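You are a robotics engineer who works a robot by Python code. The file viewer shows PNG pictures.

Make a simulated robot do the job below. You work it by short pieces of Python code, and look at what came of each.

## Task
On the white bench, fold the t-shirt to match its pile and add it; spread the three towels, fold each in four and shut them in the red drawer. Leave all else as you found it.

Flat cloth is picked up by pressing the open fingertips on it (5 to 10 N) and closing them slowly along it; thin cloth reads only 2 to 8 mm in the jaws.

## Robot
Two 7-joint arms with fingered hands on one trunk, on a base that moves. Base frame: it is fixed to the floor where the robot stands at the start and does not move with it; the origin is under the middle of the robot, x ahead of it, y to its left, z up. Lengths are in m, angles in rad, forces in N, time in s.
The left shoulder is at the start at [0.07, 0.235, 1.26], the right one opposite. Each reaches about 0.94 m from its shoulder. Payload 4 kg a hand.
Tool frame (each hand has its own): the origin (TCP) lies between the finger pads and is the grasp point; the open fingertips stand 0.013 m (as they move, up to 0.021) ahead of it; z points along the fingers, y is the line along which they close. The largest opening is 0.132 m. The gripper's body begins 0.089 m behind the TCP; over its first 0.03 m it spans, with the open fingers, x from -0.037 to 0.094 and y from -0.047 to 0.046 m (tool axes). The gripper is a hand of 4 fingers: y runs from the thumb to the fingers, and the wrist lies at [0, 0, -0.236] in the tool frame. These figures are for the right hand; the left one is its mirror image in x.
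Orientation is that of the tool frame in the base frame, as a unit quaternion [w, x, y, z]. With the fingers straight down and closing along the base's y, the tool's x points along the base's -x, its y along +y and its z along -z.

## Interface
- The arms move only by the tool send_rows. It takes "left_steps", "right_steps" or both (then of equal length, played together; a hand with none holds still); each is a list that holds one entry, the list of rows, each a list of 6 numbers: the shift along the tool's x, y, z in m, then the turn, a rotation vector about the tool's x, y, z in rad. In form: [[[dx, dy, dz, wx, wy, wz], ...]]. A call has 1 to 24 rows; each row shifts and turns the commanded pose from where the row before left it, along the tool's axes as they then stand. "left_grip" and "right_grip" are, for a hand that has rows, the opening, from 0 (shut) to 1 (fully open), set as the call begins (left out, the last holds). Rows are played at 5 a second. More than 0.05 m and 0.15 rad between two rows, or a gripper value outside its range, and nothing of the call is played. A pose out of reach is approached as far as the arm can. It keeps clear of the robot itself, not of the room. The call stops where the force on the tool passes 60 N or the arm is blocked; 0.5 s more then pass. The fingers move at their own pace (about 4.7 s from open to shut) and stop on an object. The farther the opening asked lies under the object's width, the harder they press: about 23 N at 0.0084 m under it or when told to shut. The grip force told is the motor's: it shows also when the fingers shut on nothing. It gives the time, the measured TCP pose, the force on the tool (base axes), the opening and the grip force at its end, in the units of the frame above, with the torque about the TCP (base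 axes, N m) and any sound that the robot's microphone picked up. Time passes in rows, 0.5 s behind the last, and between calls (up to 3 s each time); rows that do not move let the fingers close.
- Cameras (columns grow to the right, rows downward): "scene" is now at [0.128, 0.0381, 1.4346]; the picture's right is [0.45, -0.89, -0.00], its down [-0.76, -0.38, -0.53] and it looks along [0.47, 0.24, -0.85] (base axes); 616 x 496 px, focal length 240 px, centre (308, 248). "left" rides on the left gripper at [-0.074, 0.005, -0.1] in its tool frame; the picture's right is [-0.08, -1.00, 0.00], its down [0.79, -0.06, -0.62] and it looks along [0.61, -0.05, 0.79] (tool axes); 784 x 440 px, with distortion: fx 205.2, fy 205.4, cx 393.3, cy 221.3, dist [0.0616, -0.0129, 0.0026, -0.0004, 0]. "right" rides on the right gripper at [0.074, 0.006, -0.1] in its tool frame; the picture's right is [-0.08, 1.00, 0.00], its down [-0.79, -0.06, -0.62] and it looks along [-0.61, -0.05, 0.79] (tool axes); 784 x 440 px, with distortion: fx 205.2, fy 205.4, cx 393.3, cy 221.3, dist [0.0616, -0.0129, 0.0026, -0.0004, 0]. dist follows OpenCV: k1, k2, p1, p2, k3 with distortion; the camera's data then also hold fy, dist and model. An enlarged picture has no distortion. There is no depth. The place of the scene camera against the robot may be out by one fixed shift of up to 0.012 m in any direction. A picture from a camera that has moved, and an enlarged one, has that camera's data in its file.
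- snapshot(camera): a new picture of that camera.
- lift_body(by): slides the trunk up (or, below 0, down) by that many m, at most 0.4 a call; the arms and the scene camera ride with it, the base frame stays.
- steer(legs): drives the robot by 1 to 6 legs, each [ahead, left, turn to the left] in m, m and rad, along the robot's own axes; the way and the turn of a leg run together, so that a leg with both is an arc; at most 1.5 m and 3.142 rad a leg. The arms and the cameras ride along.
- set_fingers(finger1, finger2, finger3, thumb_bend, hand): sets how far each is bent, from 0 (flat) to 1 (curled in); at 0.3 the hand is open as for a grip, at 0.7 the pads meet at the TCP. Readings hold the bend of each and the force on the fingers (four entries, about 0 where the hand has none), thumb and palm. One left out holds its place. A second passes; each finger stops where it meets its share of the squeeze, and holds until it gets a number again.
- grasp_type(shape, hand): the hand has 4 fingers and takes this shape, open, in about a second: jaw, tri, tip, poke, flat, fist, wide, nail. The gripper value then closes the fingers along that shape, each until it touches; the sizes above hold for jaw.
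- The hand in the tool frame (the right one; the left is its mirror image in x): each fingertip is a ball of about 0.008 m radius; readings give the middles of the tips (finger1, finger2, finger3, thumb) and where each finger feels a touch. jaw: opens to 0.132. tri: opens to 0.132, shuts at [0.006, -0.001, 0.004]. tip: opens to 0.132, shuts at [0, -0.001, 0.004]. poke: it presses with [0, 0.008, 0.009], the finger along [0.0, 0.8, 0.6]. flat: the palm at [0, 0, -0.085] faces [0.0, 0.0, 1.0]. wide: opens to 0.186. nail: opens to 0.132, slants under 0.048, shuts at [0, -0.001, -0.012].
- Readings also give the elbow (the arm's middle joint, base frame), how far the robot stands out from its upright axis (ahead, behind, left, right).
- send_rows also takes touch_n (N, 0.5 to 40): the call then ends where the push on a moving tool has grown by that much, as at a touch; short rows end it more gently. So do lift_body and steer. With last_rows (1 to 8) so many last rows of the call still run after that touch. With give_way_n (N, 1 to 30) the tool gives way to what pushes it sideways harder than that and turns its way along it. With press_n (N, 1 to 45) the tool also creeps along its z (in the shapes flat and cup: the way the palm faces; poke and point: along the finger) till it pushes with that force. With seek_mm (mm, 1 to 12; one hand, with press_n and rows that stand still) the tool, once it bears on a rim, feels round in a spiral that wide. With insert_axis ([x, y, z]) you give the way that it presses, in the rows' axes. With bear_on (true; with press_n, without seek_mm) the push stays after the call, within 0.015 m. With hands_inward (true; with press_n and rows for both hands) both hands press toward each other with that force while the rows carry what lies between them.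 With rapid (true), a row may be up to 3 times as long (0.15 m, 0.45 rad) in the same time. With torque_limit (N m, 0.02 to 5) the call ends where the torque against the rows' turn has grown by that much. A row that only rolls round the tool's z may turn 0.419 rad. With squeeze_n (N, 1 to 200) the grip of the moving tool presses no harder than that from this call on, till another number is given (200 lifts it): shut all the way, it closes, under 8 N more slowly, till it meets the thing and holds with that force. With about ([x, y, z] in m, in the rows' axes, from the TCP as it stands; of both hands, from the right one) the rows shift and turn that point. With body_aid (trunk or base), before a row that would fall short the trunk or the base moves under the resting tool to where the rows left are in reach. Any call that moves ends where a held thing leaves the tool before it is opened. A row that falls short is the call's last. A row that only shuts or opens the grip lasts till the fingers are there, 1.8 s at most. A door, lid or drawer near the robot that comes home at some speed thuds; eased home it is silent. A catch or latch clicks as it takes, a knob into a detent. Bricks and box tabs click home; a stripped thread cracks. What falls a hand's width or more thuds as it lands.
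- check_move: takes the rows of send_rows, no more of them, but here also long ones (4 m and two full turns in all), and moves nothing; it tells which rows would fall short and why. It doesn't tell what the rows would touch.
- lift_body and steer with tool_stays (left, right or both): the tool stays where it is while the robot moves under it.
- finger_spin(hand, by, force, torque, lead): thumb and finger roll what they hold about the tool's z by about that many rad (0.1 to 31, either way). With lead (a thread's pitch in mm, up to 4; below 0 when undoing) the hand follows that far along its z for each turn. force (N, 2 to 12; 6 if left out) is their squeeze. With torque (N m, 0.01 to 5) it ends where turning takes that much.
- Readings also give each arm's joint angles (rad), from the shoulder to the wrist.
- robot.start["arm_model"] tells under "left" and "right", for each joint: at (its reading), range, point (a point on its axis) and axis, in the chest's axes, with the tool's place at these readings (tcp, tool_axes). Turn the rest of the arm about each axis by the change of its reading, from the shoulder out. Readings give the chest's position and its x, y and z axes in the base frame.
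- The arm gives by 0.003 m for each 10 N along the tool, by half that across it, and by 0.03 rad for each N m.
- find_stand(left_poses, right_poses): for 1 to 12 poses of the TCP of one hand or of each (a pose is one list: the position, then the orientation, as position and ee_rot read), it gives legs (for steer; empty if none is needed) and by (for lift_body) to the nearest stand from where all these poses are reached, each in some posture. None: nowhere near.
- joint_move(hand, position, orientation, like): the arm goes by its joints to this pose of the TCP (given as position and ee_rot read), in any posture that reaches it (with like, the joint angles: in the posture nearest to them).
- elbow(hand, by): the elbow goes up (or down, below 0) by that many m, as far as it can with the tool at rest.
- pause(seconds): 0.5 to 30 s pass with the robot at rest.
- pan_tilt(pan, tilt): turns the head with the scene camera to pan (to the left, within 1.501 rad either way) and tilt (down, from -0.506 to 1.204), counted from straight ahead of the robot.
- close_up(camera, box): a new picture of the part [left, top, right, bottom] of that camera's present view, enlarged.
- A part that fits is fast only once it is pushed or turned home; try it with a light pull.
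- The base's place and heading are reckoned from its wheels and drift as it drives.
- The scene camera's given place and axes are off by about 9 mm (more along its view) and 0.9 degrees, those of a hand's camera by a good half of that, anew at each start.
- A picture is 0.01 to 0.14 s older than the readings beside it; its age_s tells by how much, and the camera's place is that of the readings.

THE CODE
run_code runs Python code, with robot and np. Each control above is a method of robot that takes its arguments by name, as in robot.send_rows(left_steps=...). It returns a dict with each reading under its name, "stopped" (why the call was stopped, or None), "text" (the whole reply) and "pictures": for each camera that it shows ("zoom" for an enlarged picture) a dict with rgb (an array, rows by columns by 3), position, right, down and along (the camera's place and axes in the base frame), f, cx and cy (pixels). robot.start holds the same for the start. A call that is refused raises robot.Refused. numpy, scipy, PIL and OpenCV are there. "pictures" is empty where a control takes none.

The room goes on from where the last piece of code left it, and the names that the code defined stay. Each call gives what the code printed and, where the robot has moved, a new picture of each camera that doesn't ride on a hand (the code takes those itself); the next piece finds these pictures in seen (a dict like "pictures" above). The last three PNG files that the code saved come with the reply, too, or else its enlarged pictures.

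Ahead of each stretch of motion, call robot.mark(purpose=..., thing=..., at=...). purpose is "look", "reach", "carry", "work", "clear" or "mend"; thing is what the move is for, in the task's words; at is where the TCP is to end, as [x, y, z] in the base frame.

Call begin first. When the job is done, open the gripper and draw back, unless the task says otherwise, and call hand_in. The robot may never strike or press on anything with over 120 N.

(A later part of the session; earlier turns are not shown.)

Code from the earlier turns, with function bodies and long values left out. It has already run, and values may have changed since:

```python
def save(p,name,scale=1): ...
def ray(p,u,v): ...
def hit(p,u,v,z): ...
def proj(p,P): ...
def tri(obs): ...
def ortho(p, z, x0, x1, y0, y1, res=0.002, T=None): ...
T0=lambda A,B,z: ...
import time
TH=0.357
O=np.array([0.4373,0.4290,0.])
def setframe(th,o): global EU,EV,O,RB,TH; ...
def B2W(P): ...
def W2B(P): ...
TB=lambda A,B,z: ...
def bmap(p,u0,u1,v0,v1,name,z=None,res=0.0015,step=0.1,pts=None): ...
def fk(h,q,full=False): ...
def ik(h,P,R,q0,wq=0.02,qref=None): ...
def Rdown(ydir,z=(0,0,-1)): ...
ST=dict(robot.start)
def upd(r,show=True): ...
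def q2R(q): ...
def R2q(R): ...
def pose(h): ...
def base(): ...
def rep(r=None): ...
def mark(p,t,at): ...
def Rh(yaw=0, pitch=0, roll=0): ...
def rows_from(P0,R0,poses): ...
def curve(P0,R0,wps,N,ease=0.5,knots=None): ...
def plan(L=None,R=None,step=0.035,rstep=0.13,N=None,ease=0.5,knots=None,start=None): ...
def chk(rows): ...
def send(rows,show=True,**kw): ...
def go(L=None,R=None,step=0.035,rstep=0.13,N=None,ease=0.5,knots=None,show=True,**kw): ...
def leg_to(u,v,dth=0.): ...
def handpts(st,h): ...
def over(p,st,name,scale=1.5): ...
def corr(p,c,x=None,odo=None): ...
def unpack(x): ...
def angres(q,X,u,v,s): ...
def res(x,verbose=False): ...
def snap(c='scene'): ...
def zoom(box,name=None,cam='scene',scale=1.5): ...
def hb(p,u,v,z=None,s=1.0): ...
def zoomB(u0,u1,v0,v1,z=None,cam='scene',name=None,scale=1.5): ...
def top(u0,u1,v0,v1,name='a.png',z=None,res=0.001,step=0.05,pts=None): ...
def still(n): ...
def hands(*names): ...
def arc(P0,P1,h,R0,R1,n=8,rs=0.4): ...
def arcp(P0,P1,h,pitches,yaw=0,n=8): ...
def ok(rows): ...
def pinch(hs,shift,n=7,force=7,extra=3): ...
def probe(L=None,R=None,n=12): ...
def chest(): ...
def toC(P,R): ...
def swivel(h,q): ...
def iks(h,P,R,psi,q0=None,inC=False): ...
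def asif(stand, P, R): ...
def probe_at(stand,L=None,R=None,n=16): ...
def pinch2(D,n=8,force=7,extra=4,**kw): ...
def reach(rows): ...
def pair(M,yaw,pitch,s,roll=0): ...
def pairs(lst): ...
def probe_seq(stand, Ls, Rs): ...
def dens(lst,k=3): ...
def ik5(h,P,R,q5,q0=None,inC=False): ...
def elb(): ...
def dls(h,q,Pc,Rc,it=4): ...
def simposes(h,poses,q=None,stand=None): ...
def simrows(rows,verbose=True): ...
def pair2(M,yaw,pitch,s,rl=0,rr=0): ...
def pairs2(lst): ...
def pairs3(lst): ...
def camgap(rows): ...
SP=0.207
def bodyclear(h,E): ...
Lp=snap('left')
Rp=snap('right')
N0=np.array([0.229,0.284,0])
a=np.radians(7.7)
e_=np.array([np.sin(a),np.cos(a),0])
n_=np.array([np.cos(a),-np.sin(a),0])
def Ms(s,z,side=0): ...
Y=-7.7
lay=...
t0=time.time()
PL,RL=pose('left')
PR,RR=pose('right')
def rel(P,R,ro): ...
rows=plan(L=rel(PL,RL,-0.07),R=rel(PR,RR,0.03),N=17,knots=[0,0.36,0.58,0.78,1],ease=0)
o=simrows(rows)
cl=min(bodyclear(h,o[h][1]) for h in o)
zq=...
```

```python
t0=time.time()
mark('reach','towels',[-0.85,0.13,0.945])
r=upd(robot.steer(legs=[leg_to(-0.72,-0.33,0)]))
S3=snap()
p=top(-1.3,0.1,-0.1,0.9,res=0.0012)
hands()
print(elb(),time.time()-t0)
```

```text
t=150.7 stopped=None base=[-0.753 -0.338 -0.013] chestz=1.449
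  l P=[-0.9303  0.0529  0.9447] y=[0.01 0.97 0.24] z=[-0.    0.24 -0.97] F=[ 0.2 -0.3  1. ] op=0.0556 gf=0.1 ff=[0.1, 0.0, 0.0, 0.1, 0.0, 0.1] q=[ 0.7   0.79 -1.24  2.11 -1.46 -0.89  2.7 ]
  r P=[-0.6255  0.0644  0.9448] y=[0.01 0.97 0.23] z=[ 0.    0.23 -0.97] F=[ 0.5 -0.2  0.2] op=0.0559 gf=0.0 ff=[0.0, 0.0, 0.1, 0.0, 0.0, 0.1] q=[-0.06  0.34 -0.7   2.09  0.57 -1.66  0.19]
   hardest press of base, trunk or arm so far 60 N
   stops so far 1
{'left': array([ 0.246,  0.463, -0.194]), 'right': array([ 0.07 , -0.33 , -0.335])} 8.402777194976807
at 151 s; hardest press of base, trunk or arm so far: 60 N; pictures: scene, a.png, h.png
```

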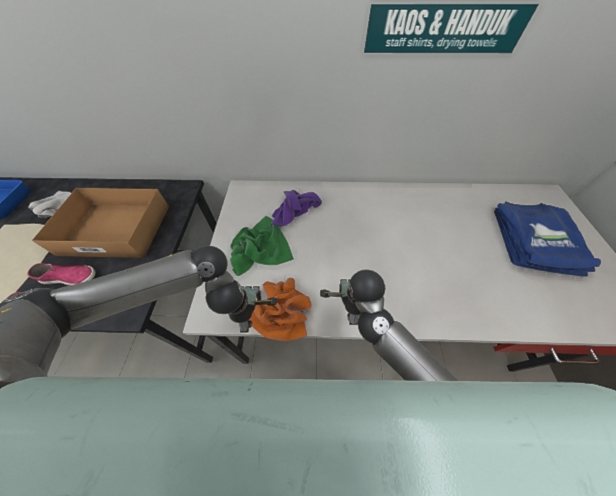

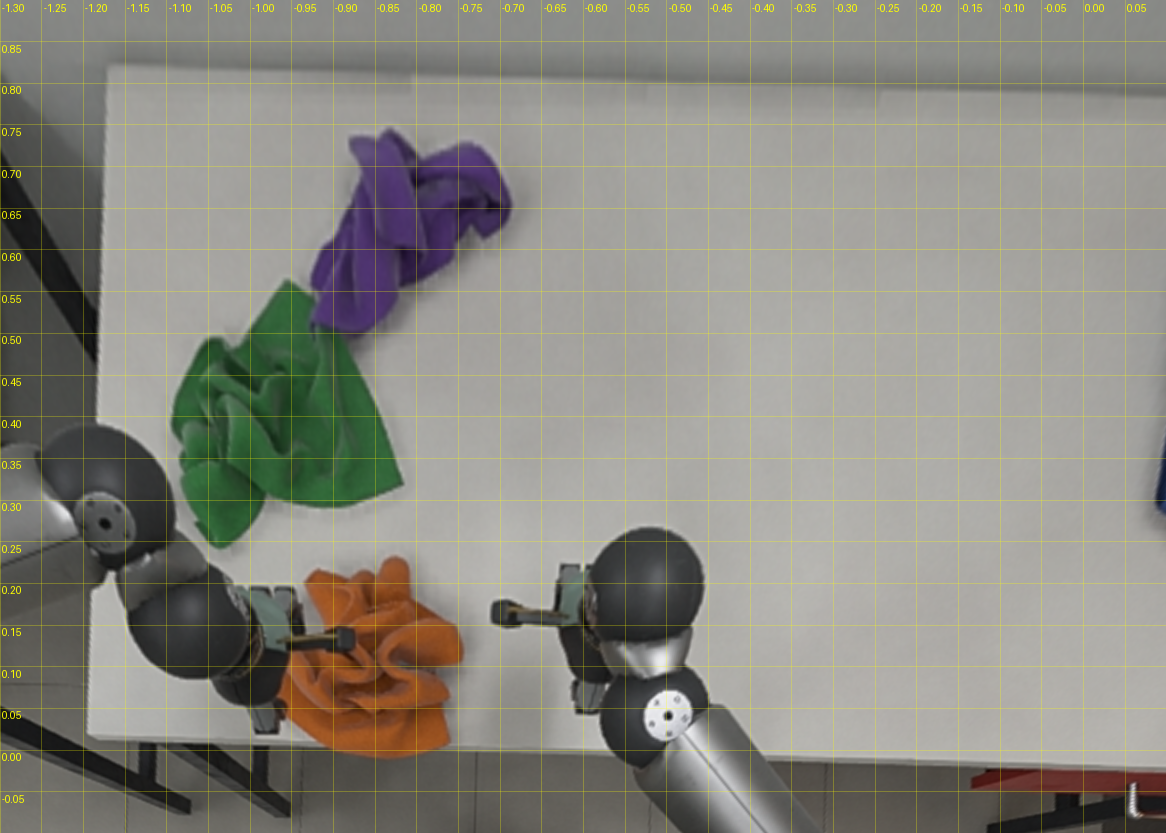

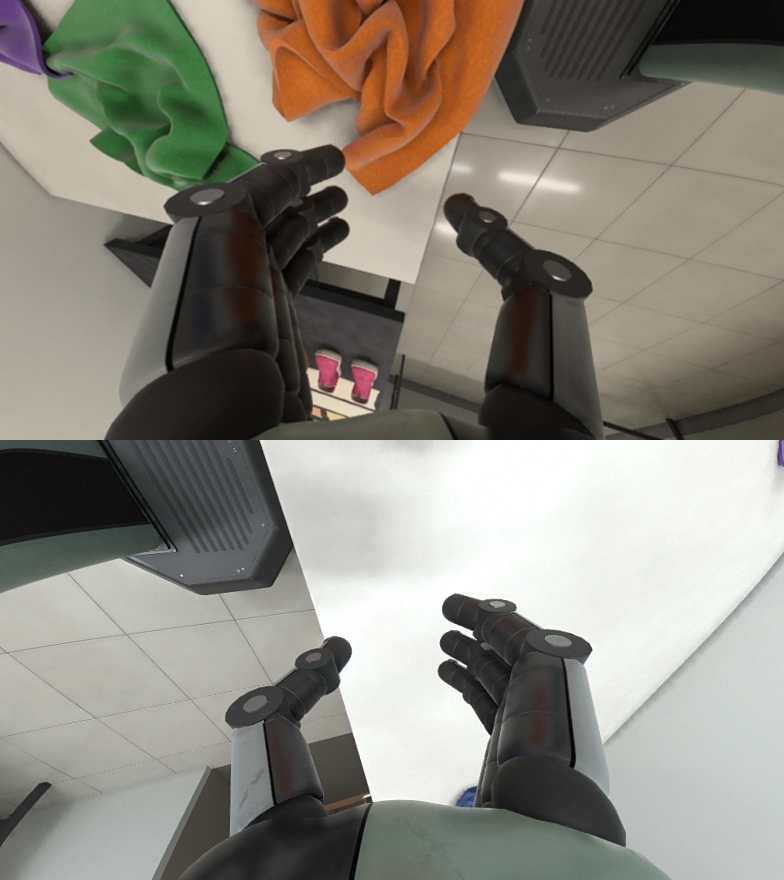

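```python
def reframe(pt_now,pt_true,dth):
    W=B2W([pt_now[0],pt_now[1],0]); th=TH+dth
    eu=np.array([np.sin(th),-np.cos(th),0]);ev=np.array([np.cos(th),np.sin(th),0])
    setframe(th,W-eu*pt_true[0]-ev*pt_true[1]); print('frame',TH,O,'base',base())
reframe((-1.196,0.018),(-1.193,0.0),-0.028)
zo=zoomB(-1.02,-0.72,-0.02,0.26,name='a.png')
zg=zoomB(-1.14,-0.80,0.22,0.58,name='b.png')
zv=zoomB(-0.98,-0.68,0.46,0.78,name='c.png')
Lo=snap('left')
```

```text
frame 0.31777380523530846 [0.4239 0.428  0.    ] base [-0.7399 -0.3437  0.0152]
at 151 s; hardest press of base, trunk or arm so far: 60 N; pictures: a.png, b.png, c.png
```

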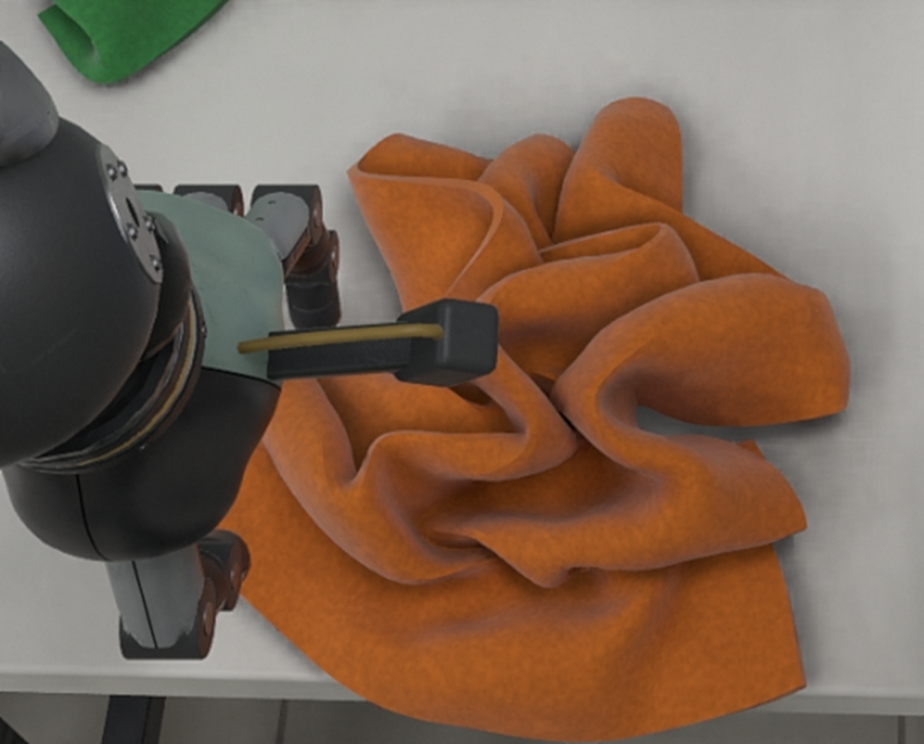

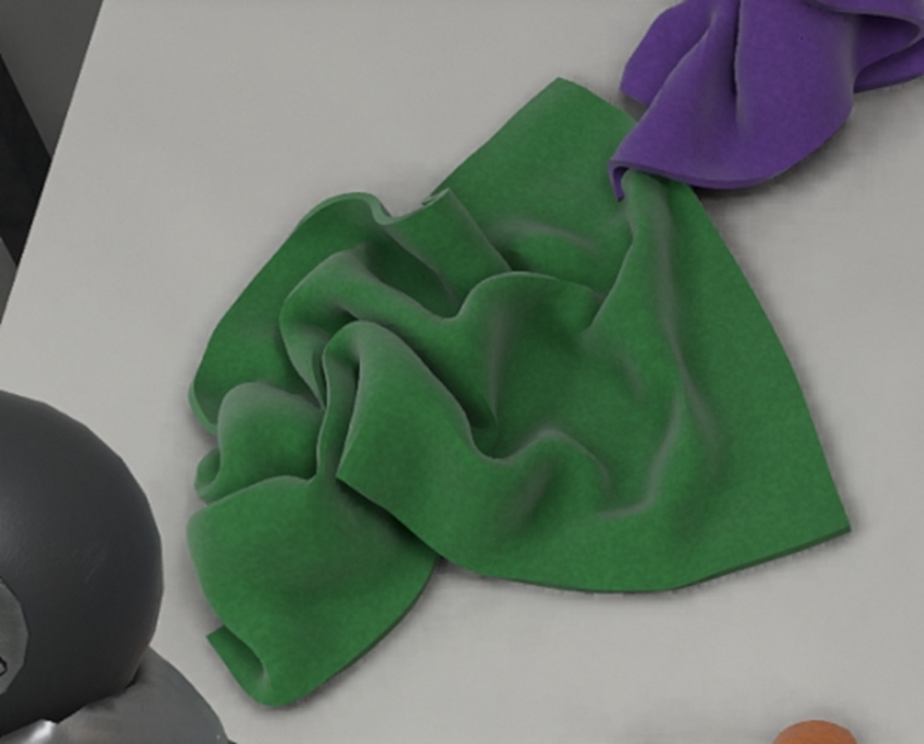

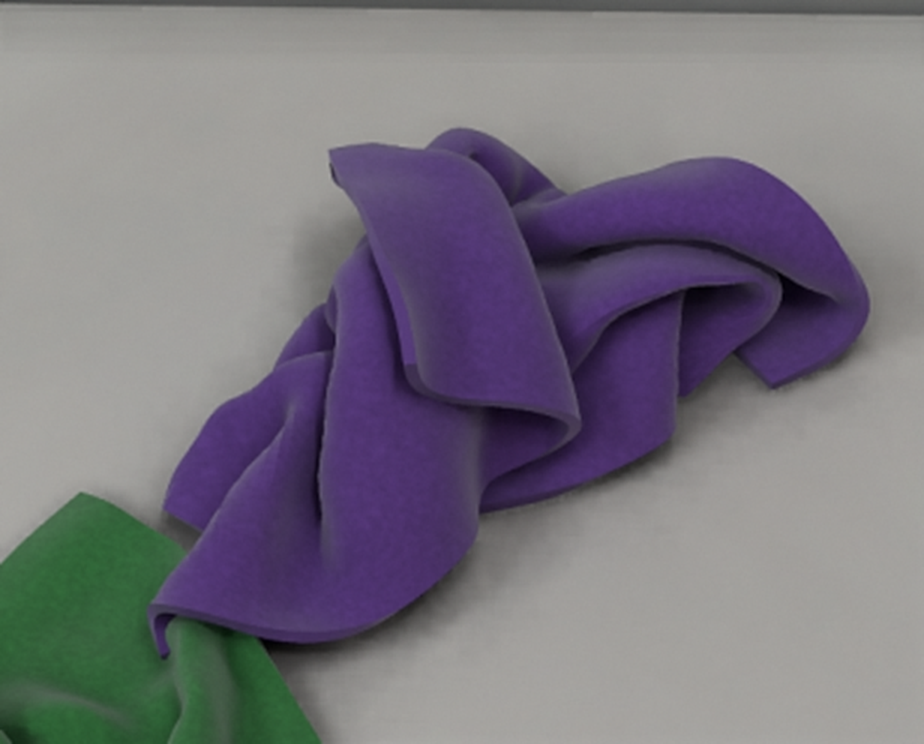

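```python
zoom([230,0,540,215],'a.png',cam='left',scale=1.4)
bmap(zo,-1.02,-0.72,-0.03,0.27,'b.png',z=0.815,res=0.0004,step=0.05)
bmap(zg,-1.14,-0.78,0.2,0.58,'c.png',z=0.808,res=0.0005,step=0.05)
```

```text
at 151 s; hardest press of base, trunk or arm so far: 60 N; pictures: a.png, b.png, c.png
```

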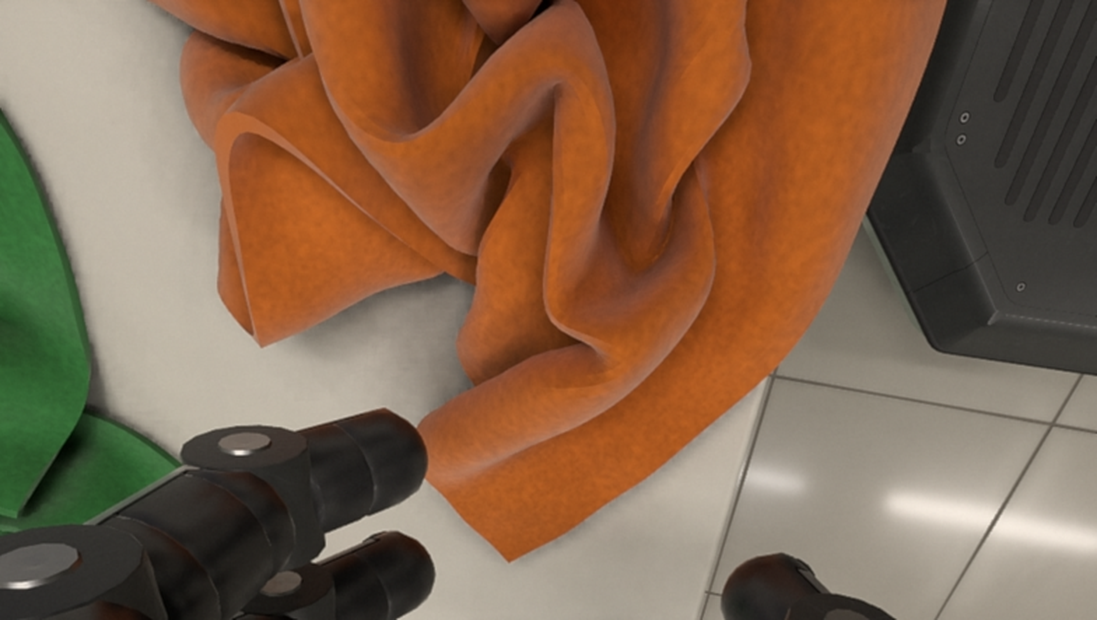

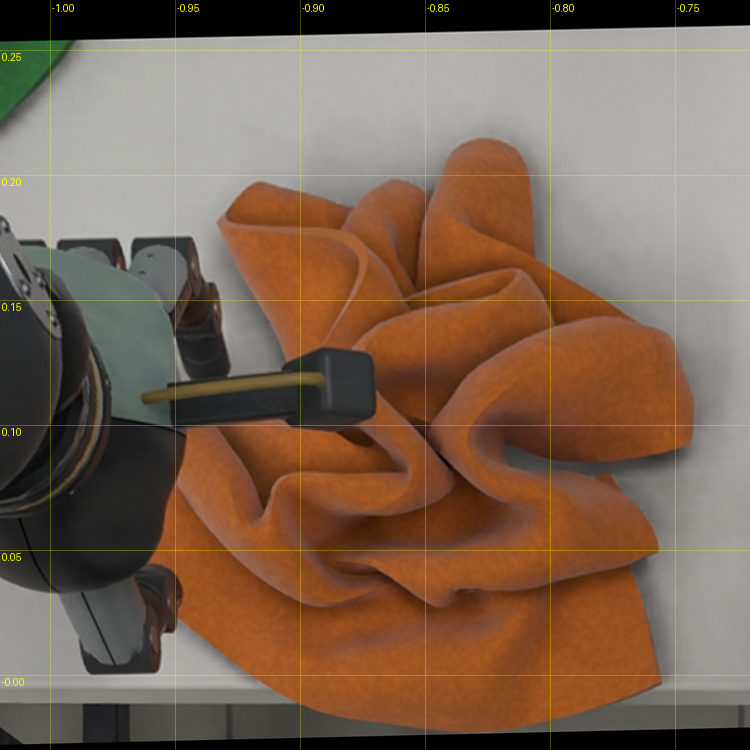

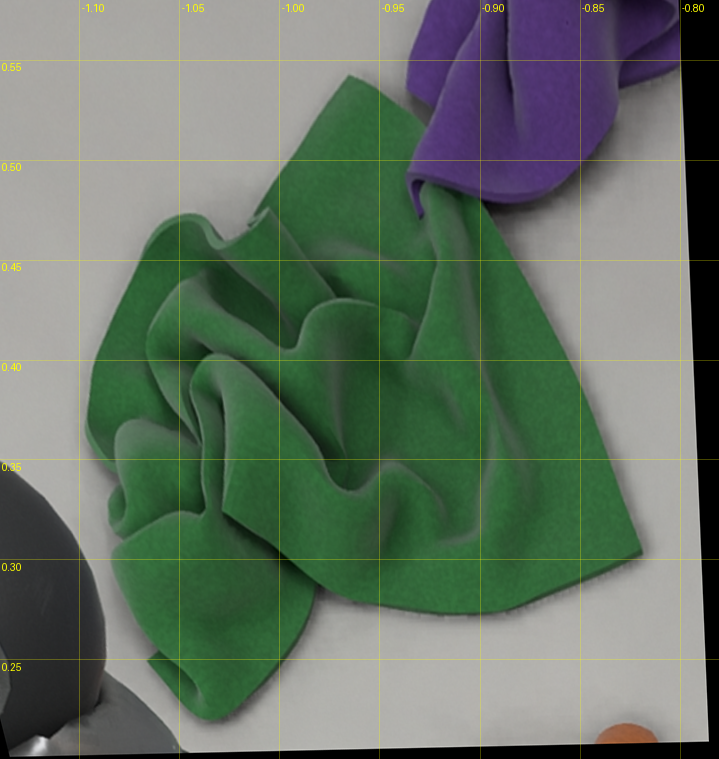

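```python
zl=zoom([230,0,540,215],cam='left')
for n,(u,v) in dict(O2=(510,560),edge1=(640,480),edge2=(775,370),side=(428,482),rollnear=(500,470),roll2=(620,405),tabedge=(745,480)).items():
    print(n,hb(zl,u,v,0.803,1.4),hb(zl,u,v,0.82,1.4))
for n,(u,v) in dict(O1=(804,686),side=(775,546),foldtip=(805,528),fold2=(700,562),tabedge=(880,687),tabedge2=(100,668)).items():
    print(n,hb(zo,u,v,0.80,1.5),hb(zo,u,v,0.825,1.5))
X,e=tri([(zl,261/1.4,346/1.4),(zo,349/1.5,172/1.5)]);print('O3',W2B(X),e)
X,e=tri([(zl,750/1.4,75/1.4),(zo,548/1.5,585/1.5)]);print('bump',W2B(X),e)
rep()
```

```text
O2 [-1.0135  0.099   0.803 ] [-1.0025  0.0938  0.82  ]
edge1 [-0.963   0.0463  0.803 ] [-0.9556  0.0449  0.82  ]
edge2 [-0.9145  0.0072  0.803 ] [-0.9106  0.0086  0.82  ]
side [-0.983   0.1381  0.803 ] [-0.9742  0.1301  0.82  ]
rollnear [-0.9707  0.1052  0.803 ] [-0.9628  0.0995  0.82  ]
roll2 [-0.9355  0.0587  0.803 ] [-0.9301  0.0564  0.82  ]
tabedge [-0.9547  0.0065  0.803 ] [-0.948   0.0079  0.82  ]
O1 [-0.7561  0.0004  0.8   ] [-0.7557 -0.0061  0.825 ]
side [-0.7675  0.0478  0.8   ] [-0.7668  0.0399  0.825 ]
foldtip [-0.7572  0.0543  0.8   ] [-0.7568  0.0463  0.825 ]
fold2 [-0.7935  0.0416  0.8   ] [-0.792   0.0339  0.825 ]
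tabedge [-0.7303  0.0007  0.8   ] [-0.7307 -0.0058  0.825 ]
tabedge2 [-0.9961  0.0009  0.8   ] [-0.9887 -0.0056  0.825 ]
O3 [-0.9164  0.1522  0.8757] [0.0022136125809790997, 0.0022136125809788694]
bump [-0.8434  0.0345  0.7994] [0.003038458003718512, 0.0030384580037184673]
t=150.7 stopped=None base=[-0.74  -0.344  0.015] chestz=1.449
  l P=[-0.9284  0.0423  0.9447] y=[-0.02  0.97  0.24] z=[-0.01  0.24 -0.97] F=[ 0.2 -0.3  1. ] op=0.0556 gf=0.1 ff=[0.1, 0.0, 0.0, 0.1, 0.0, 0.1] q=[ 0.7   0.79 -1.24  2.11 -1.46 -0.89  2.7 ]
  r P=[-0.624   0.0624  0.9448] y=[-0.02  0.97  0.23] z=[-0.    0.23 -0.97] F=[ 0.5 -0.2  0.2] op=0.0559 gf=0.0 ff=[0.0, 0.0, 0.1, 0.0, 0.0, 0.1] q=[-0.06  0.34 -0.7   2.09  0.57 -1.66  0.19]
at 151 s; hardest press of base, trunk or arm so far: 60 N; pictures: 325_zoom.png
```

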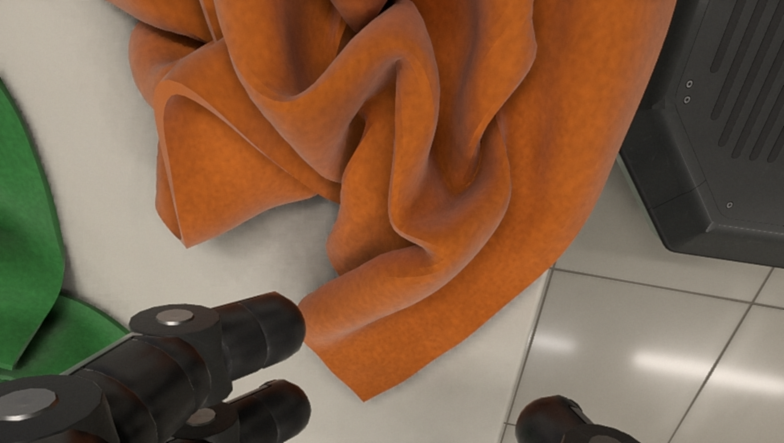

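```python
def vec(yaw): a=np.radians(yaw); return np.array([-np.sin(a),np.cos(a),0])
def safe(rows,margin=0.012):
    o=simrows(rows); cl={h:bodyclear(h,o[h][1]) for h in o}; print('  clear',cl,('camgap %.3f'%camgap(rows)) if len(rows)==2 else '')
    return ok(rows) and min(cl.values())>margin
gL=np.array([-1.0135,0.099,0])+0.023*np.array([0.69,-0.72,0])+0.027*vec(-45)+[0,0,0.8215]; RgL=Rh(-45,5)
gR=np.array([-0.779,0.002,0])+0.0315*vec(10)+[0,0,0.8215]; RgR=Rh(10,3)
print(gL,gR)
Lw=[(gL-0.04*vec(-45)+[0,0,0.07],Rh(-35,8)),(gL-0.03*vec(-45)+[0,0,0.012],RgL),(gL,RgL)]
Rw=[([-0.69,0.01,0.91],Rh(4,8)),([-0.73,-0.01,0.88],Rh(8,5)),([-0.74,-0.015,0.87],RgR)]
rows=plan(L=Lw,R=Rw,N=14,knots=[0,0.5,0.8,1]); print(safe(rows))
for q5 in(-0.3,0,0.3):
    q,e,el=ik5('left',*Lw[0],q5,[0.1,0.1,0,1.8,q5,-1.7,0]); print(q.round(2),e,el.round(2))
q0=np.array(ST['left_joint angles']); c,A=chest()
print([ (fk('left',q0+(q-q0)*t)[0]).round(3) for t in np.linspace(0,1,6)])
```

```text
[-0.9785  0.1015  0.8215] [-0.7845  0.033   0.8215]
  sim left min q2 0.75 (row 14), min|elbow y| 0.449, min q6 -0.86, max q4 2.09, q5 -1.38..-1.00, err 0.0000, low elbow 1.25 end [ 0.7   0.75 -1.32  1.5  -1.01 -0.54  1.25]
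  sim right min q2 0.16 (row 14), min|elbow y| 0.265, min q6 -1.67, max q4 2.08, q5 0.50..0.57, err 0.0000, low elbow 1.10 end [-0.03  0.16 -0.93  1.81  0.5  -1.64  0.28]
  clear {'left': 0.039, 'right': 0.039} camgap 0.141
14 rows: every row is in reach
left fingertips at the last pose, as now bent (base frame): [[0.236, 1.353, 0.82], [0.246, 1.373, 0.82], [0.257, 1.394, 0.82], [0.18, 1.407, 0.815]]
right fingertips at the last pose, as now bent (base frame): [[0.198, 1.163, 0.867], [0.209, 1.143, 0.867], [0.22, 1.123, 0.867], [0.144, 1.108, 0.865]]
True
[-0.14 -0.19  0.32  1.9  -0.3  -1.63 -0.68] 1.8747711011545668e-13 [ 0.05  0.18 -0.34]
[-0.16 -0.15  0.23  1.9   0.   -1.63 -0.88] 4.7585621064244746e-14 [ 0.04  0.19 -0.34]
[-0.16 -0.11  0.14  1.9   0.3  -1.63 -1.08] 4.18842579944237e-15 [ 0.04  0.2  -0.35]
[array([ 0.384,  0.182, -0.501]), array([ 0.469,  0.055, -0.446]), array([ 0.548,  0.03 , -0.386]), array([ 0.589,  0.098, -0.383]), array([ 0.55 ,  0.197, -0.454]), array([ 0.419,  0.262, -0.557])]
at 151 s; hardest press of base, trunk or arm so far: 60 N; pictures: scene
```

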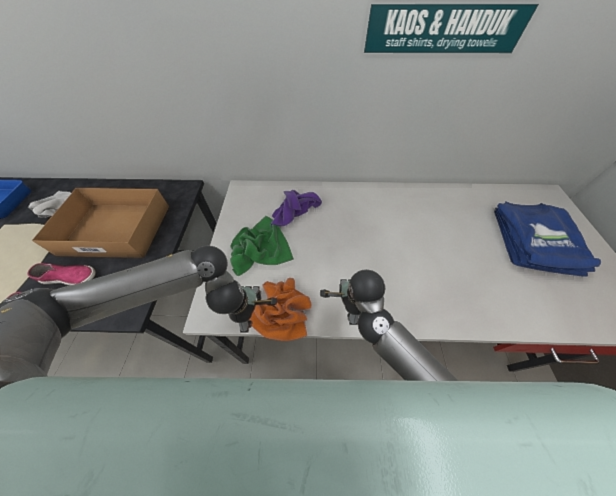

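```python
t0=time.time()
mark('reach','orange towel',gL)
send(rows,left_grip=0.34,right_grip=0.34)
send({'left':still(4)},press_n=6)
hands()
print(time.time()-t0)
```

```text
t=154.4 stopped=None base=[-0.74  -0.344  0.015] chestz=1.450
  l P=[-0.9794  0.101   0.8215] y=[0.71 0.7  0.08] z=[ 0.06  0.06 -1.  ] F=[ 0.  -0.3  1.7] op=0.0447 gf=0.0 ff=[0.0, 0.0, 0.0, 0.1, 0.0, 0.0] q=[ 0.72  0.76 -1.34  1.52 -1.   -0.53  1.27]
  r P=[-0.7404 -0.0154  0.8703] y=[-0.17  0.98  0.06] z=[-0.01  0.06 -1.  ] F=[ 0.4 -0.4  0.1] op=0.0449 gf=0.1 ff=[0.0, 0.0, 0.1, 0.1, 0.0, 0.0] q=[-0.03  0.17 -0.94  1.82  0.49 -1.63  0.3 ]
   left joints allow a turn about the tool's z of [4.712, -4.712]
   right joints allow a turn about the tool's z of [3.316, -4.538]
   hardest press of base, trunk or arm so far 60 N
   stops so far 1
t=155.4 stopped=None base=[-0.74  -0.344  0.015] chestz=1.450
  l P=[-0.9792  0.1009  0.8209] y=[0.71 0.7  0.09] z=[ 0.06  0.06 -1.  ] F=[-0.3 -0.4  5.1] op=0.0449 gf=0.1 ff=[0.1, 0.1, 0.0, 0.1, 2.0, 0.1] q=[ 0.72  0.76 -1.34  1.52 -1.   -0.53  1.27]
  r P=[-0.7402 -0.0155  0.8702] y=[-0.17  0.98  0.06] z=[-0.01  0.06 -1.  ] F=[ 0.2 -0.3  0.2] op=0.0449 gf=0.0 ff=[0.0, 0.0, 0.1, 0.0, 0.0, 0.1] q=[-0.03  0.17 -0.94  1.82  0.49 -1.63  0.3 ]
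   left_mean force [-0.57, 0.11, 3.91]
   left_touch [None, None, None, [0.0049, -0.0355, 0.0143]]
   right_mean force [-0.22, -0.38, 0.12]
   left joints allow a turn about the tool's z of [4.712, -4.712]
   hardest press of base, trunk or arm so far 60 N
   stops so far 1
14.894917249679565
at 155 s; hardest press of base, trunk or arm so far: 60 N; pictures: scene, h.png
```

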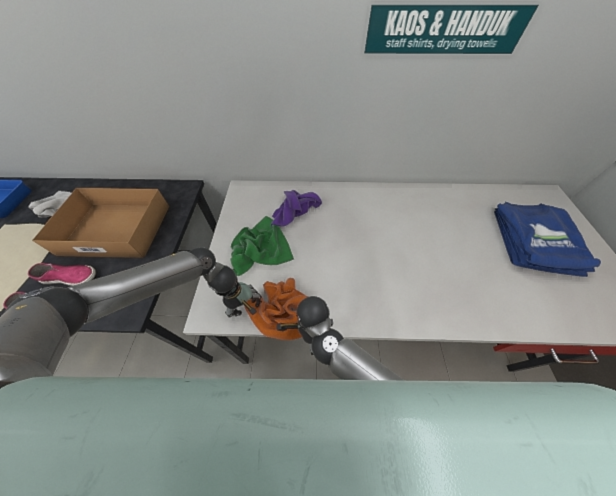

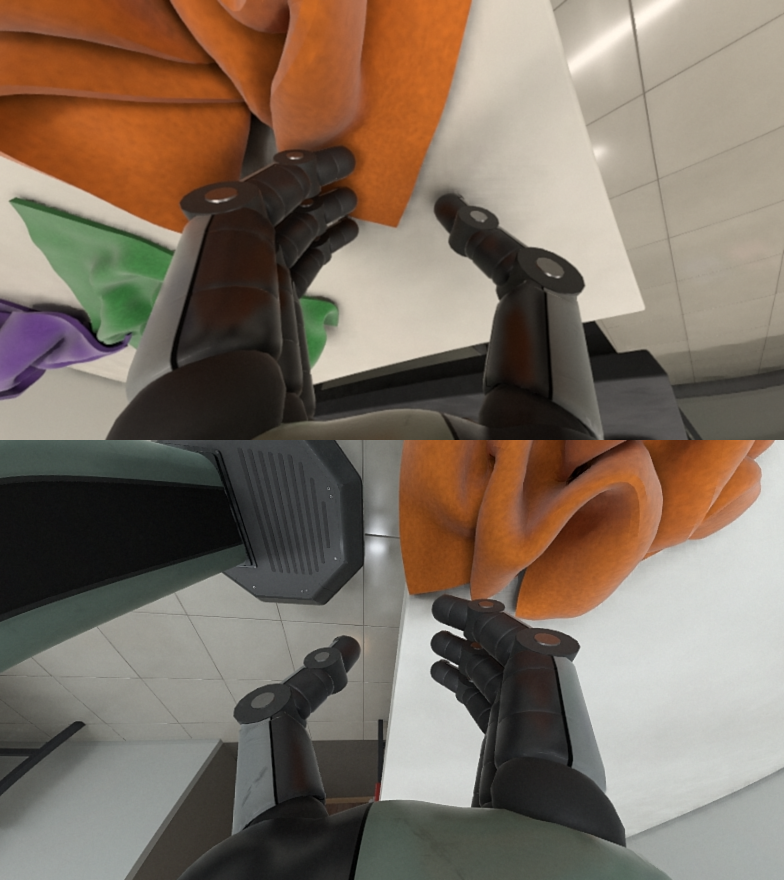

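```python
t0=time.time()
P,R=pose('left'); d=vec(-45); side=np.array([0.69,-0.72,0])
tg=P+0.02*d+0.004*side
mark('mend','orange towel',tg)
go(L=[(P+[0,0,0.018]+0.003*d,R),(tg+[0,0,0.02]-0.002*d,R),(tg+[0,0,0.004],R)],N=6)
send({'left':still(4)},press_n=6,show=False)
save(snap('left'),'a.png')
mark('work','orange towel',tg+0.018*d)
pinch2({'left':0.018*d+[0,0,-0.002]},n=7,extra=5)
save(snap('left'),'b.png')
print(time.time()-t0)
```

```text
t=157.1 stopped=None base=[-0.74  -0.344  0.015] chestz=1.450
  l P=[-0.9615  0.1129  0.824 ] y=[0.7  0.7  0.09] z=[ 0.07  0.06 -1.  ] F=[-0.  -0.4  3.7] op=0.0446 gf=0.0 ff=[0.0, 0.0, 0.0, 0.0, 0.0, 0.1] q=[ 0.74  0.7  -1.33  1.48 -1.03 -0.54  1.28]
  r P=[-0.7401 -0.0155  0.8703] y=[-0.17  0.98  0.06] z=[-0.01  0.06 -1.  ] F=[ 0.3 -0.2  0.1] op=0.0449 gf=0.1 ff=[0.0, 0.1, 0.1, 0.1, 0.0, 0.0] q=[-0.03  0.17 -0.94  1.82  0.49 -1.63  0.3 ]
   left joints allow a turn about the tool's z of [4.887, -4.538]
   hardest press of base, trunk or arm so far 60 N
   stops so far 1
t=161.1 stopped=None base=[-0.74  -0.344  0.015] chestz=1.450
  l P=[-0.9491  0.1256  0.8231] y=[0.7  0.71 0.09] z=[ 0.07  0.06 -1.  ] F=[0.3 0.5 5.5] op=0.0000 gf=22.6 ff=[0.0, 0.0, 0.1, 0.1, 0.0, 0.0] q=[ 0.75  0.66 -1.33  1.43 -1.04 -0.54  1.28]
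  r P=[-0.7402 -0.0154  0.8703] y=[-0.17  0.98  0.06] z=[-0.01  0.06 -1.  ] F=[ 0.4 -0.3  0.1] op=0.0449 gf=0.0 ff=[0.0, 0.0, 0.0, 0.0, 0.0, 0.0] q=[-0.03  0.17 -0.94  1.82  0.49 -1.63  0.3 ]
   left_mean force [0.57, -0.64, 7.47]
   right_mean force [-0.1, -0.43, 0.16]
   left joints allow a turn about the tool's z of [4.887, -4.538]
   hardest press of base, trunk or arm so far 60 N
   stops so far 1
left gap f2-thumb 0.0196 [ 0.0036  0.0116 -0.0081 -0.0076]
31.705291271209717
at 161 s; hardest press of base, trunk or arm so far: 60 N; pictures: scene, a.png, b.png
```

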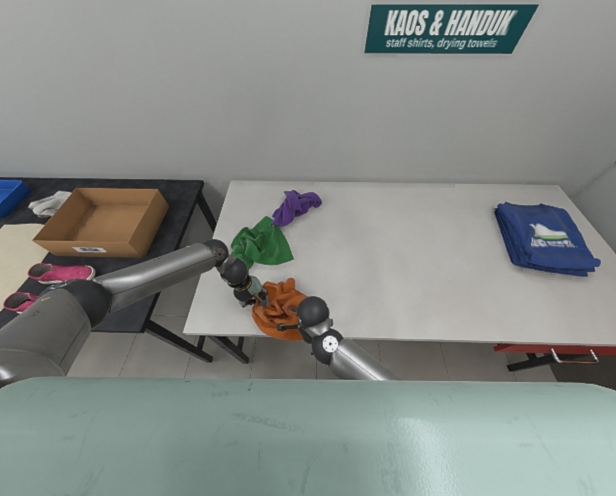

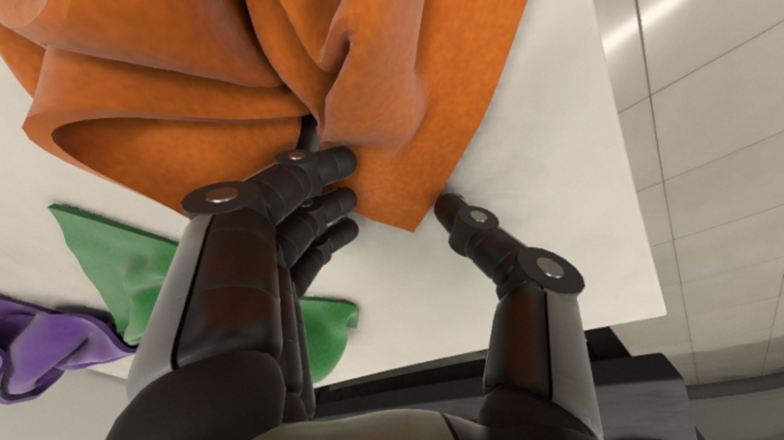

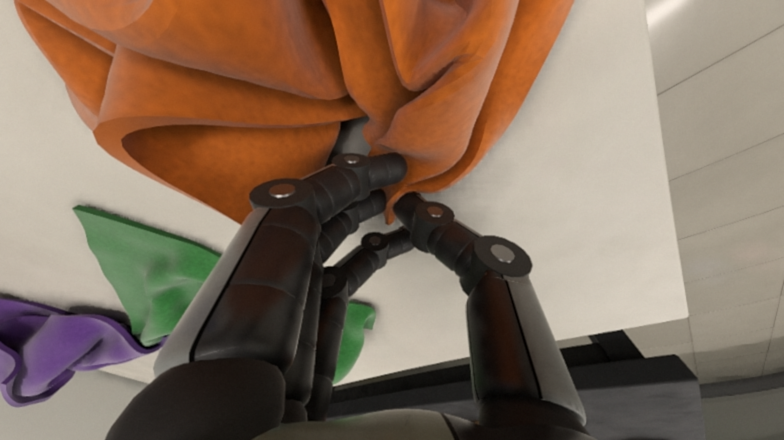

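```python
t0=time.time()
P,R=pose('left')
mark('work','orange towel',P+[-0.02,0.0,0.06])
rows=plan(L=[(P+[-0.004,0,0.03],Rh(-40,8)),(P+[-0.015,0.0,0.062],Rh(-22,12))],N=6)
if safe(rows): send(rows)
zoom([290,110,500,290],'a.png',cam='left',scale=1.1)
zr=zoom([330,0,680,230],'b.png',cam='right',scale=1.2)
zo=zoomB(-1.02,-0.70,-0.04,0.26,name='c.png')
print(time.time()-t0)
```

```text
sim left min q2 0.69 (row 1), min|elbow y| 0.433, min q6 -0.65, max q4 1.71, q5 -1.07..-1.05, err 0.0000, low elbow 1.25 end [ 0.69  0.82 -1.2   1.71 -1.05 -0.65  1.72]
  clear {'left': 0.039} 
6 rows: every row is in reach
left fingertips at the last pose, as now bent (base frame): [[0.244, 1.36, 0.882], [0.254, 1.382, 0.88], [0.235, 1.406, 0.882], [0.235, 1.383, 0.88]]
t=162.9 stopped=None base=[-0.74  -0.344  0.015] chestz=1.450
  l P=[-0.9654  0.1249  0.8839] y=[0.37 0.91 0.21] z=[ 0.07  0.2  -0.98] F=[-0.1  0.   0.6] op=0.0000 gf=23.3 ff=[0.1, 0.1, 0.1, 0.1, 0.0, 0.0] q=[ 0.67  0.82 -1.19  1.73 -1.05 -0.67  1.72]
  r P=[-0.7404 -0.0154  0.8703] y=[-0.17  0.98  0.06] z=[-0.01  0.06 -1.  ] F=[ 0.6 -0.3  0.2] op=0.0449 gf=0.0 ff=[0.0, 0.0, 0.1, 0.0, 0.0, 0.0] q=[-0.03  0.17 -0.94  1.82  0.49 -1.63  0.3 ]
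   left joints allow a turn about the tool's z of [5.236, -4.538]
   hardest press of base, trunk or arm so far 60 N
   stops so far 1
11.601009368896484
at 163 s; hardest press of base, trunk or arm so far: 60 N; pictures: scene, a.png, b.png, c.png
```

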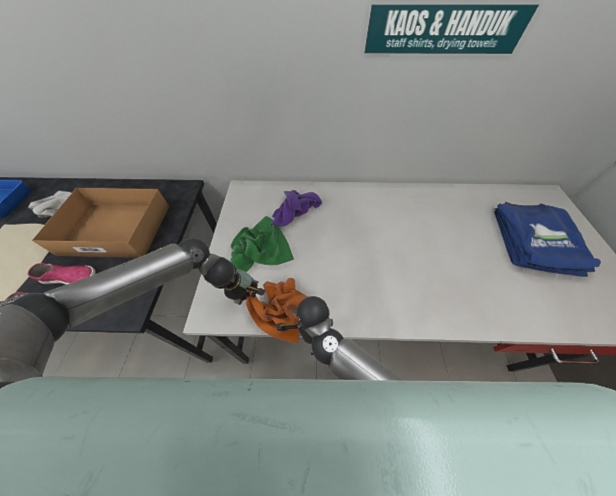

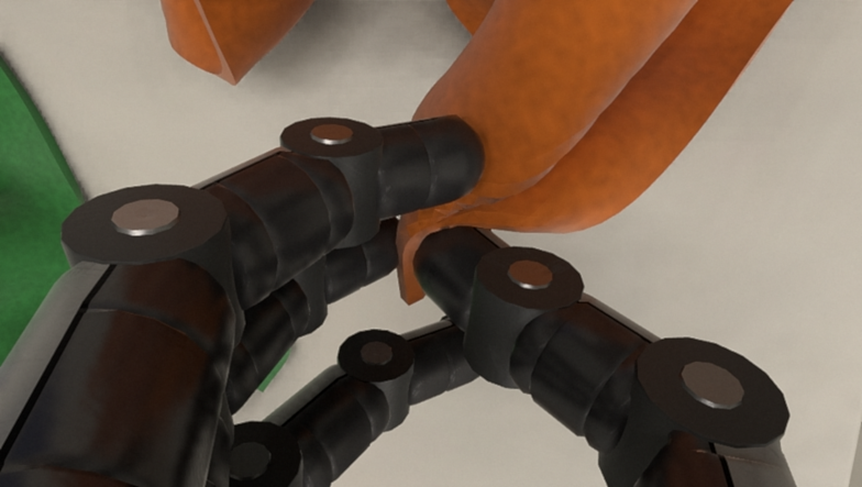

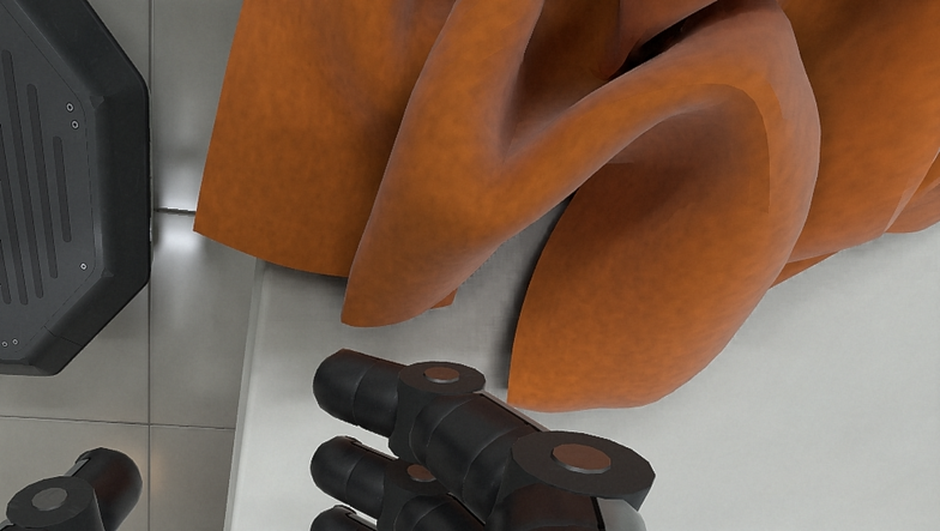

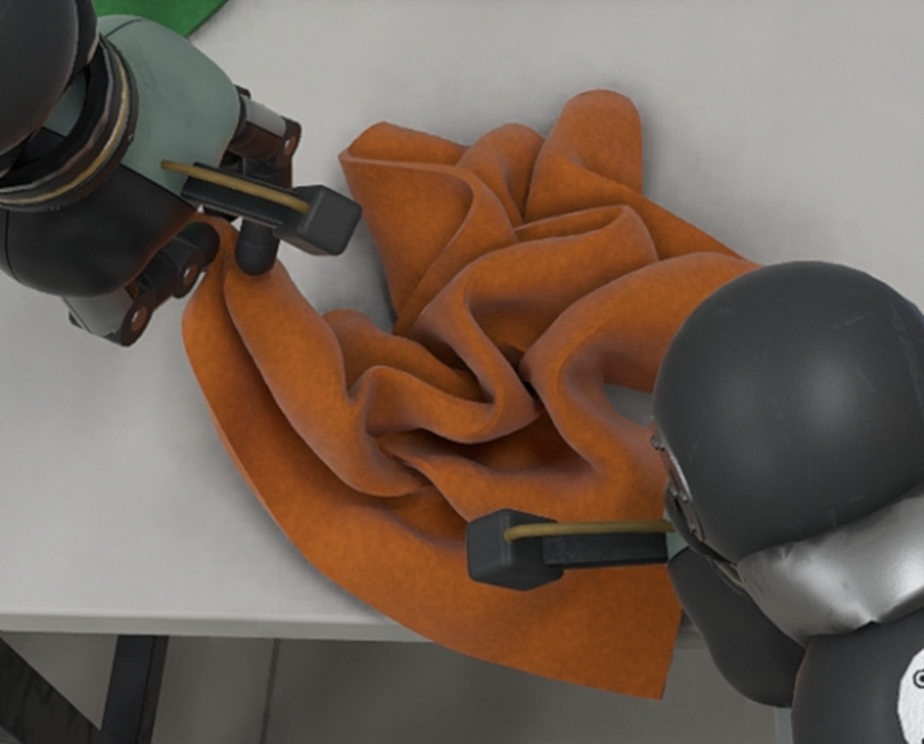

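```python
X,e=tri([(zr,195/1.2,231/1.2),(zo,663/1.5,697/1.5)]);print('O1',W2B(X),e)
for n,(u,v,z) in dict(O1=(195,231,0.803),edge=(243,0,0.803),side=(345,277,0.803),tab=(262,262,0.80),tab2=(236,470,0.80),fold=(345,318,0.825),fold2=(385,190,0.825),fold3=(420,80,0.825)).items():
    print(n,hb(zr,u,v,z,1.2))
Rg=Rh(8,36); ft=np.array([0,0.0305,0.005])
F=np.array([-0.797,0.017,0.8035+0.004+0.0095]); gR=F-Rg@ft
print(gR,'thumb',gR+Rg@np.array([0,-0.032,0.004]))
Rw=[(gR+[0.012,-0.03,0.035],Rh(8,28)),(gR+[0,-0.008,0.016],Rg),(gR+[0,0,0.002],Rg)]
rows=plan(R=Rw,N=9); print(safe(rows))
```

```text
O1 [-0.788  -0.0259  0.8039] [0.0005658955152808057, 0.000565895515280744]
O1 [-0.7875 -0.0255  0.803 ]
edge [-0.8377 -0.0172  0.803 ]
side [-0.7787  0.0237  0.803 ]
tab [-0.7802 -0.0035  0.8   ]
tab2 [-0.7005 -0.0025  0.8   ]
fold [-0.7721  0.0196  0.825 ]
fold2 [-0.8044  0.0219  0.825 ]
fold3 [-0.826   0.0235  0.825 ]
[-0.7932 -0.0103  0.8031] thumb [-0.7899 -0.0337  0.7811]
  sim right min q2 0.20 (row 1), min|elbow y| 0.279, min q6 -1.59, max q4 1.84, q5 0.51..0.98, err 0.0000, low elbow 1.10 end [ 0.35  0.21 -1.85  1.5   0.91 -1.14  0.87]
  clear {'right': 0.039} 
9 rows: every row is in reach
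right fingertips at the last pose, as now bent (base frame): [[0.179, 1.211, 0.819], [0.19, 1.19, 0.819], [0.201, 1.17, 0.819], [0.143, 1.167, 0.784]]
True
at 163 s; hardest press of base, trunk or arm so far: 60 N; pictures: scene
```

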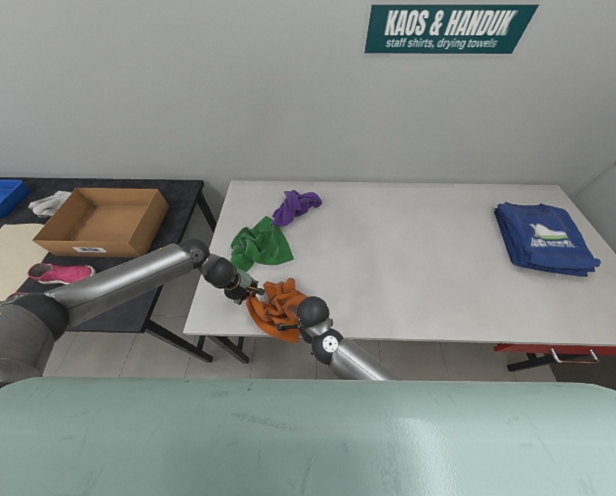

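```python
t0=time.time()
Rg=Rh(2,36); F=np.array([-0.805,0.008,0.817]); gR=F-Rg@ft
Rw=[(gR+[0.015,-0.03,0.035],Rh(5,27)),(gR+[0,-0.010,0.014],Rg),(gR+[0,0,0.001],Rg)]
rows=plan(R=Rw,N=10)
if safe(rows):
    mark('reach','orange towel',gR)
    send(rows)
    save(snap('right'),'a.png')
print(time.time()-t0)
```

```text
sim right min q2 0.11 (row 9), min|elbow y| 0.248, min q6 -1.59, max q4 1.84, q5 0.51..1.04, err 0.0000, low elbow 1.10 end [ 0.4   0.12 -1.95  1.43  0.97 -1.25  1.  ]
  clear {'right': 0.039} 
10 rows: every row is in reach
right fingertips at the last pose, as now bent (base frame): [[0.17, 1.216, 0.818], [0.178, 1.195, 0.818], [0.187, 1.174, 0.818], [0.13, 1.177, 0.783]]
t=165.5 stopped=None base=[-0.74  -0.344  0.015] chestz=1.450
  l P=[-0.965   0.1246  0.8837] y=[0.37 0.91 0.21] z=[ 0.07  0.2  -0.98] F=[-0.2 -0.   0.7] op=0.0000 gf=23.0 ff=[0.0, 0.0, 0.0, 0.0, 0.0, 0.0] q=[ 0.67  0.82 -1.19  1.73 -1.05 -0.67  1.72]
  r P=[-0.8034 -0.0213  0.8037] y=[-0.03  0.81  0.59] z=[-0.02  0.59 -0.81] F=[ 0.4 -0.9  1. ] op=0.0449 gf=0.0 ff=[0.1, 0.0, 0.0, 0.0, 0.0, 0.0] q=[ 0.4   0.12 -1.97  1.43  1.   -1.26  0.97]
   right joints allow a turn about the tool's z of [2.967, -5.061]
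   hardest press of base, trunk or arm so far 60 N
   stops so far 1
10.042607307434082
at 165 s; hardest press of base, trunk or arm so far: 60 N; pictures: scene, a.png
```

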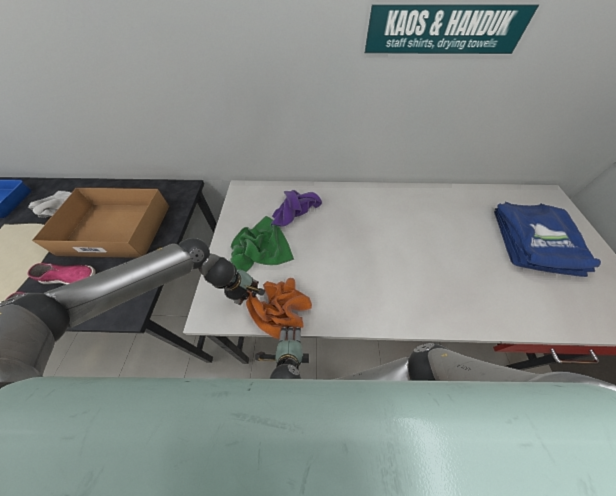

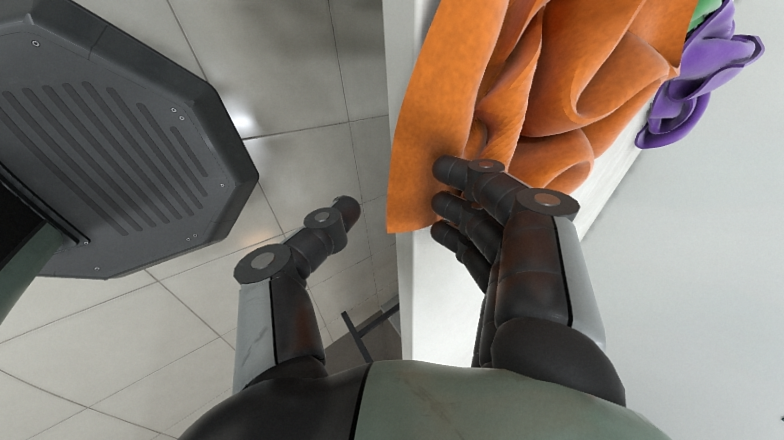

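```python
t0=time.time()
mark('work','orange towel',gR+[0,0.004,0.012])
pinch2({'right':[0,0.004,0.011]},n=7,force=4,extra=5)
zoom([290,110,500,290],'a.png',cam='right',scale=1.1)
print(elb(),time.time()-t0)
```

```text
t=168.4 stopped=None base=[-0.74  -0.344  0.015] chestz=1.450
  l P=[-0.9651  0.1244  0.8837] y=[0.37 0.91 0.21] z=[ 0.07  0.2  -0.98] F=[-0.2  0.1  0.7] op=0.0000 gf=23.2 ff=[0.0, 0.0, 0.1, 0.1, 0.1, 0.1] q=[ 0.67  0.82 -1.19  1.73 -1.05 -0.67  1.72]
  r P=[-0.8042 -0.0134  0.8109] y=[-0.03  0.81  0.59] z=[-0.02  0.59 -0.81] F=[ 0.6 -1.   1.7] op=0.0000 gf=22.8 ff=[0.1, 0.0, 0.1, 0.0, 0.1, 0.1] q=[ 0.41  0.13 -1.95  1.45  1.   -1.27  0.96]
   left_mean force [0.02, 0.15, 0.71]
   right_mean force [-0.7, -1.05, 1.55]
   right joints allow a turn about the tool's z of [2.967, -5.061]
   hardest press of base, trunk or arm so far 60 N
   stops so far 1
right gap f2-thumb 0.0130 [-0.004   0.0084 -0.0001 -0.004 ]
{'left': array([ 0.237,  0.468, -0.193]), 'right': array([ 0.196, -0.252, -0.324])} 11.205129384994507
at 168 s; hardest press of base, trunk or arm so far: 60 N; pictures: scene, a.png
```

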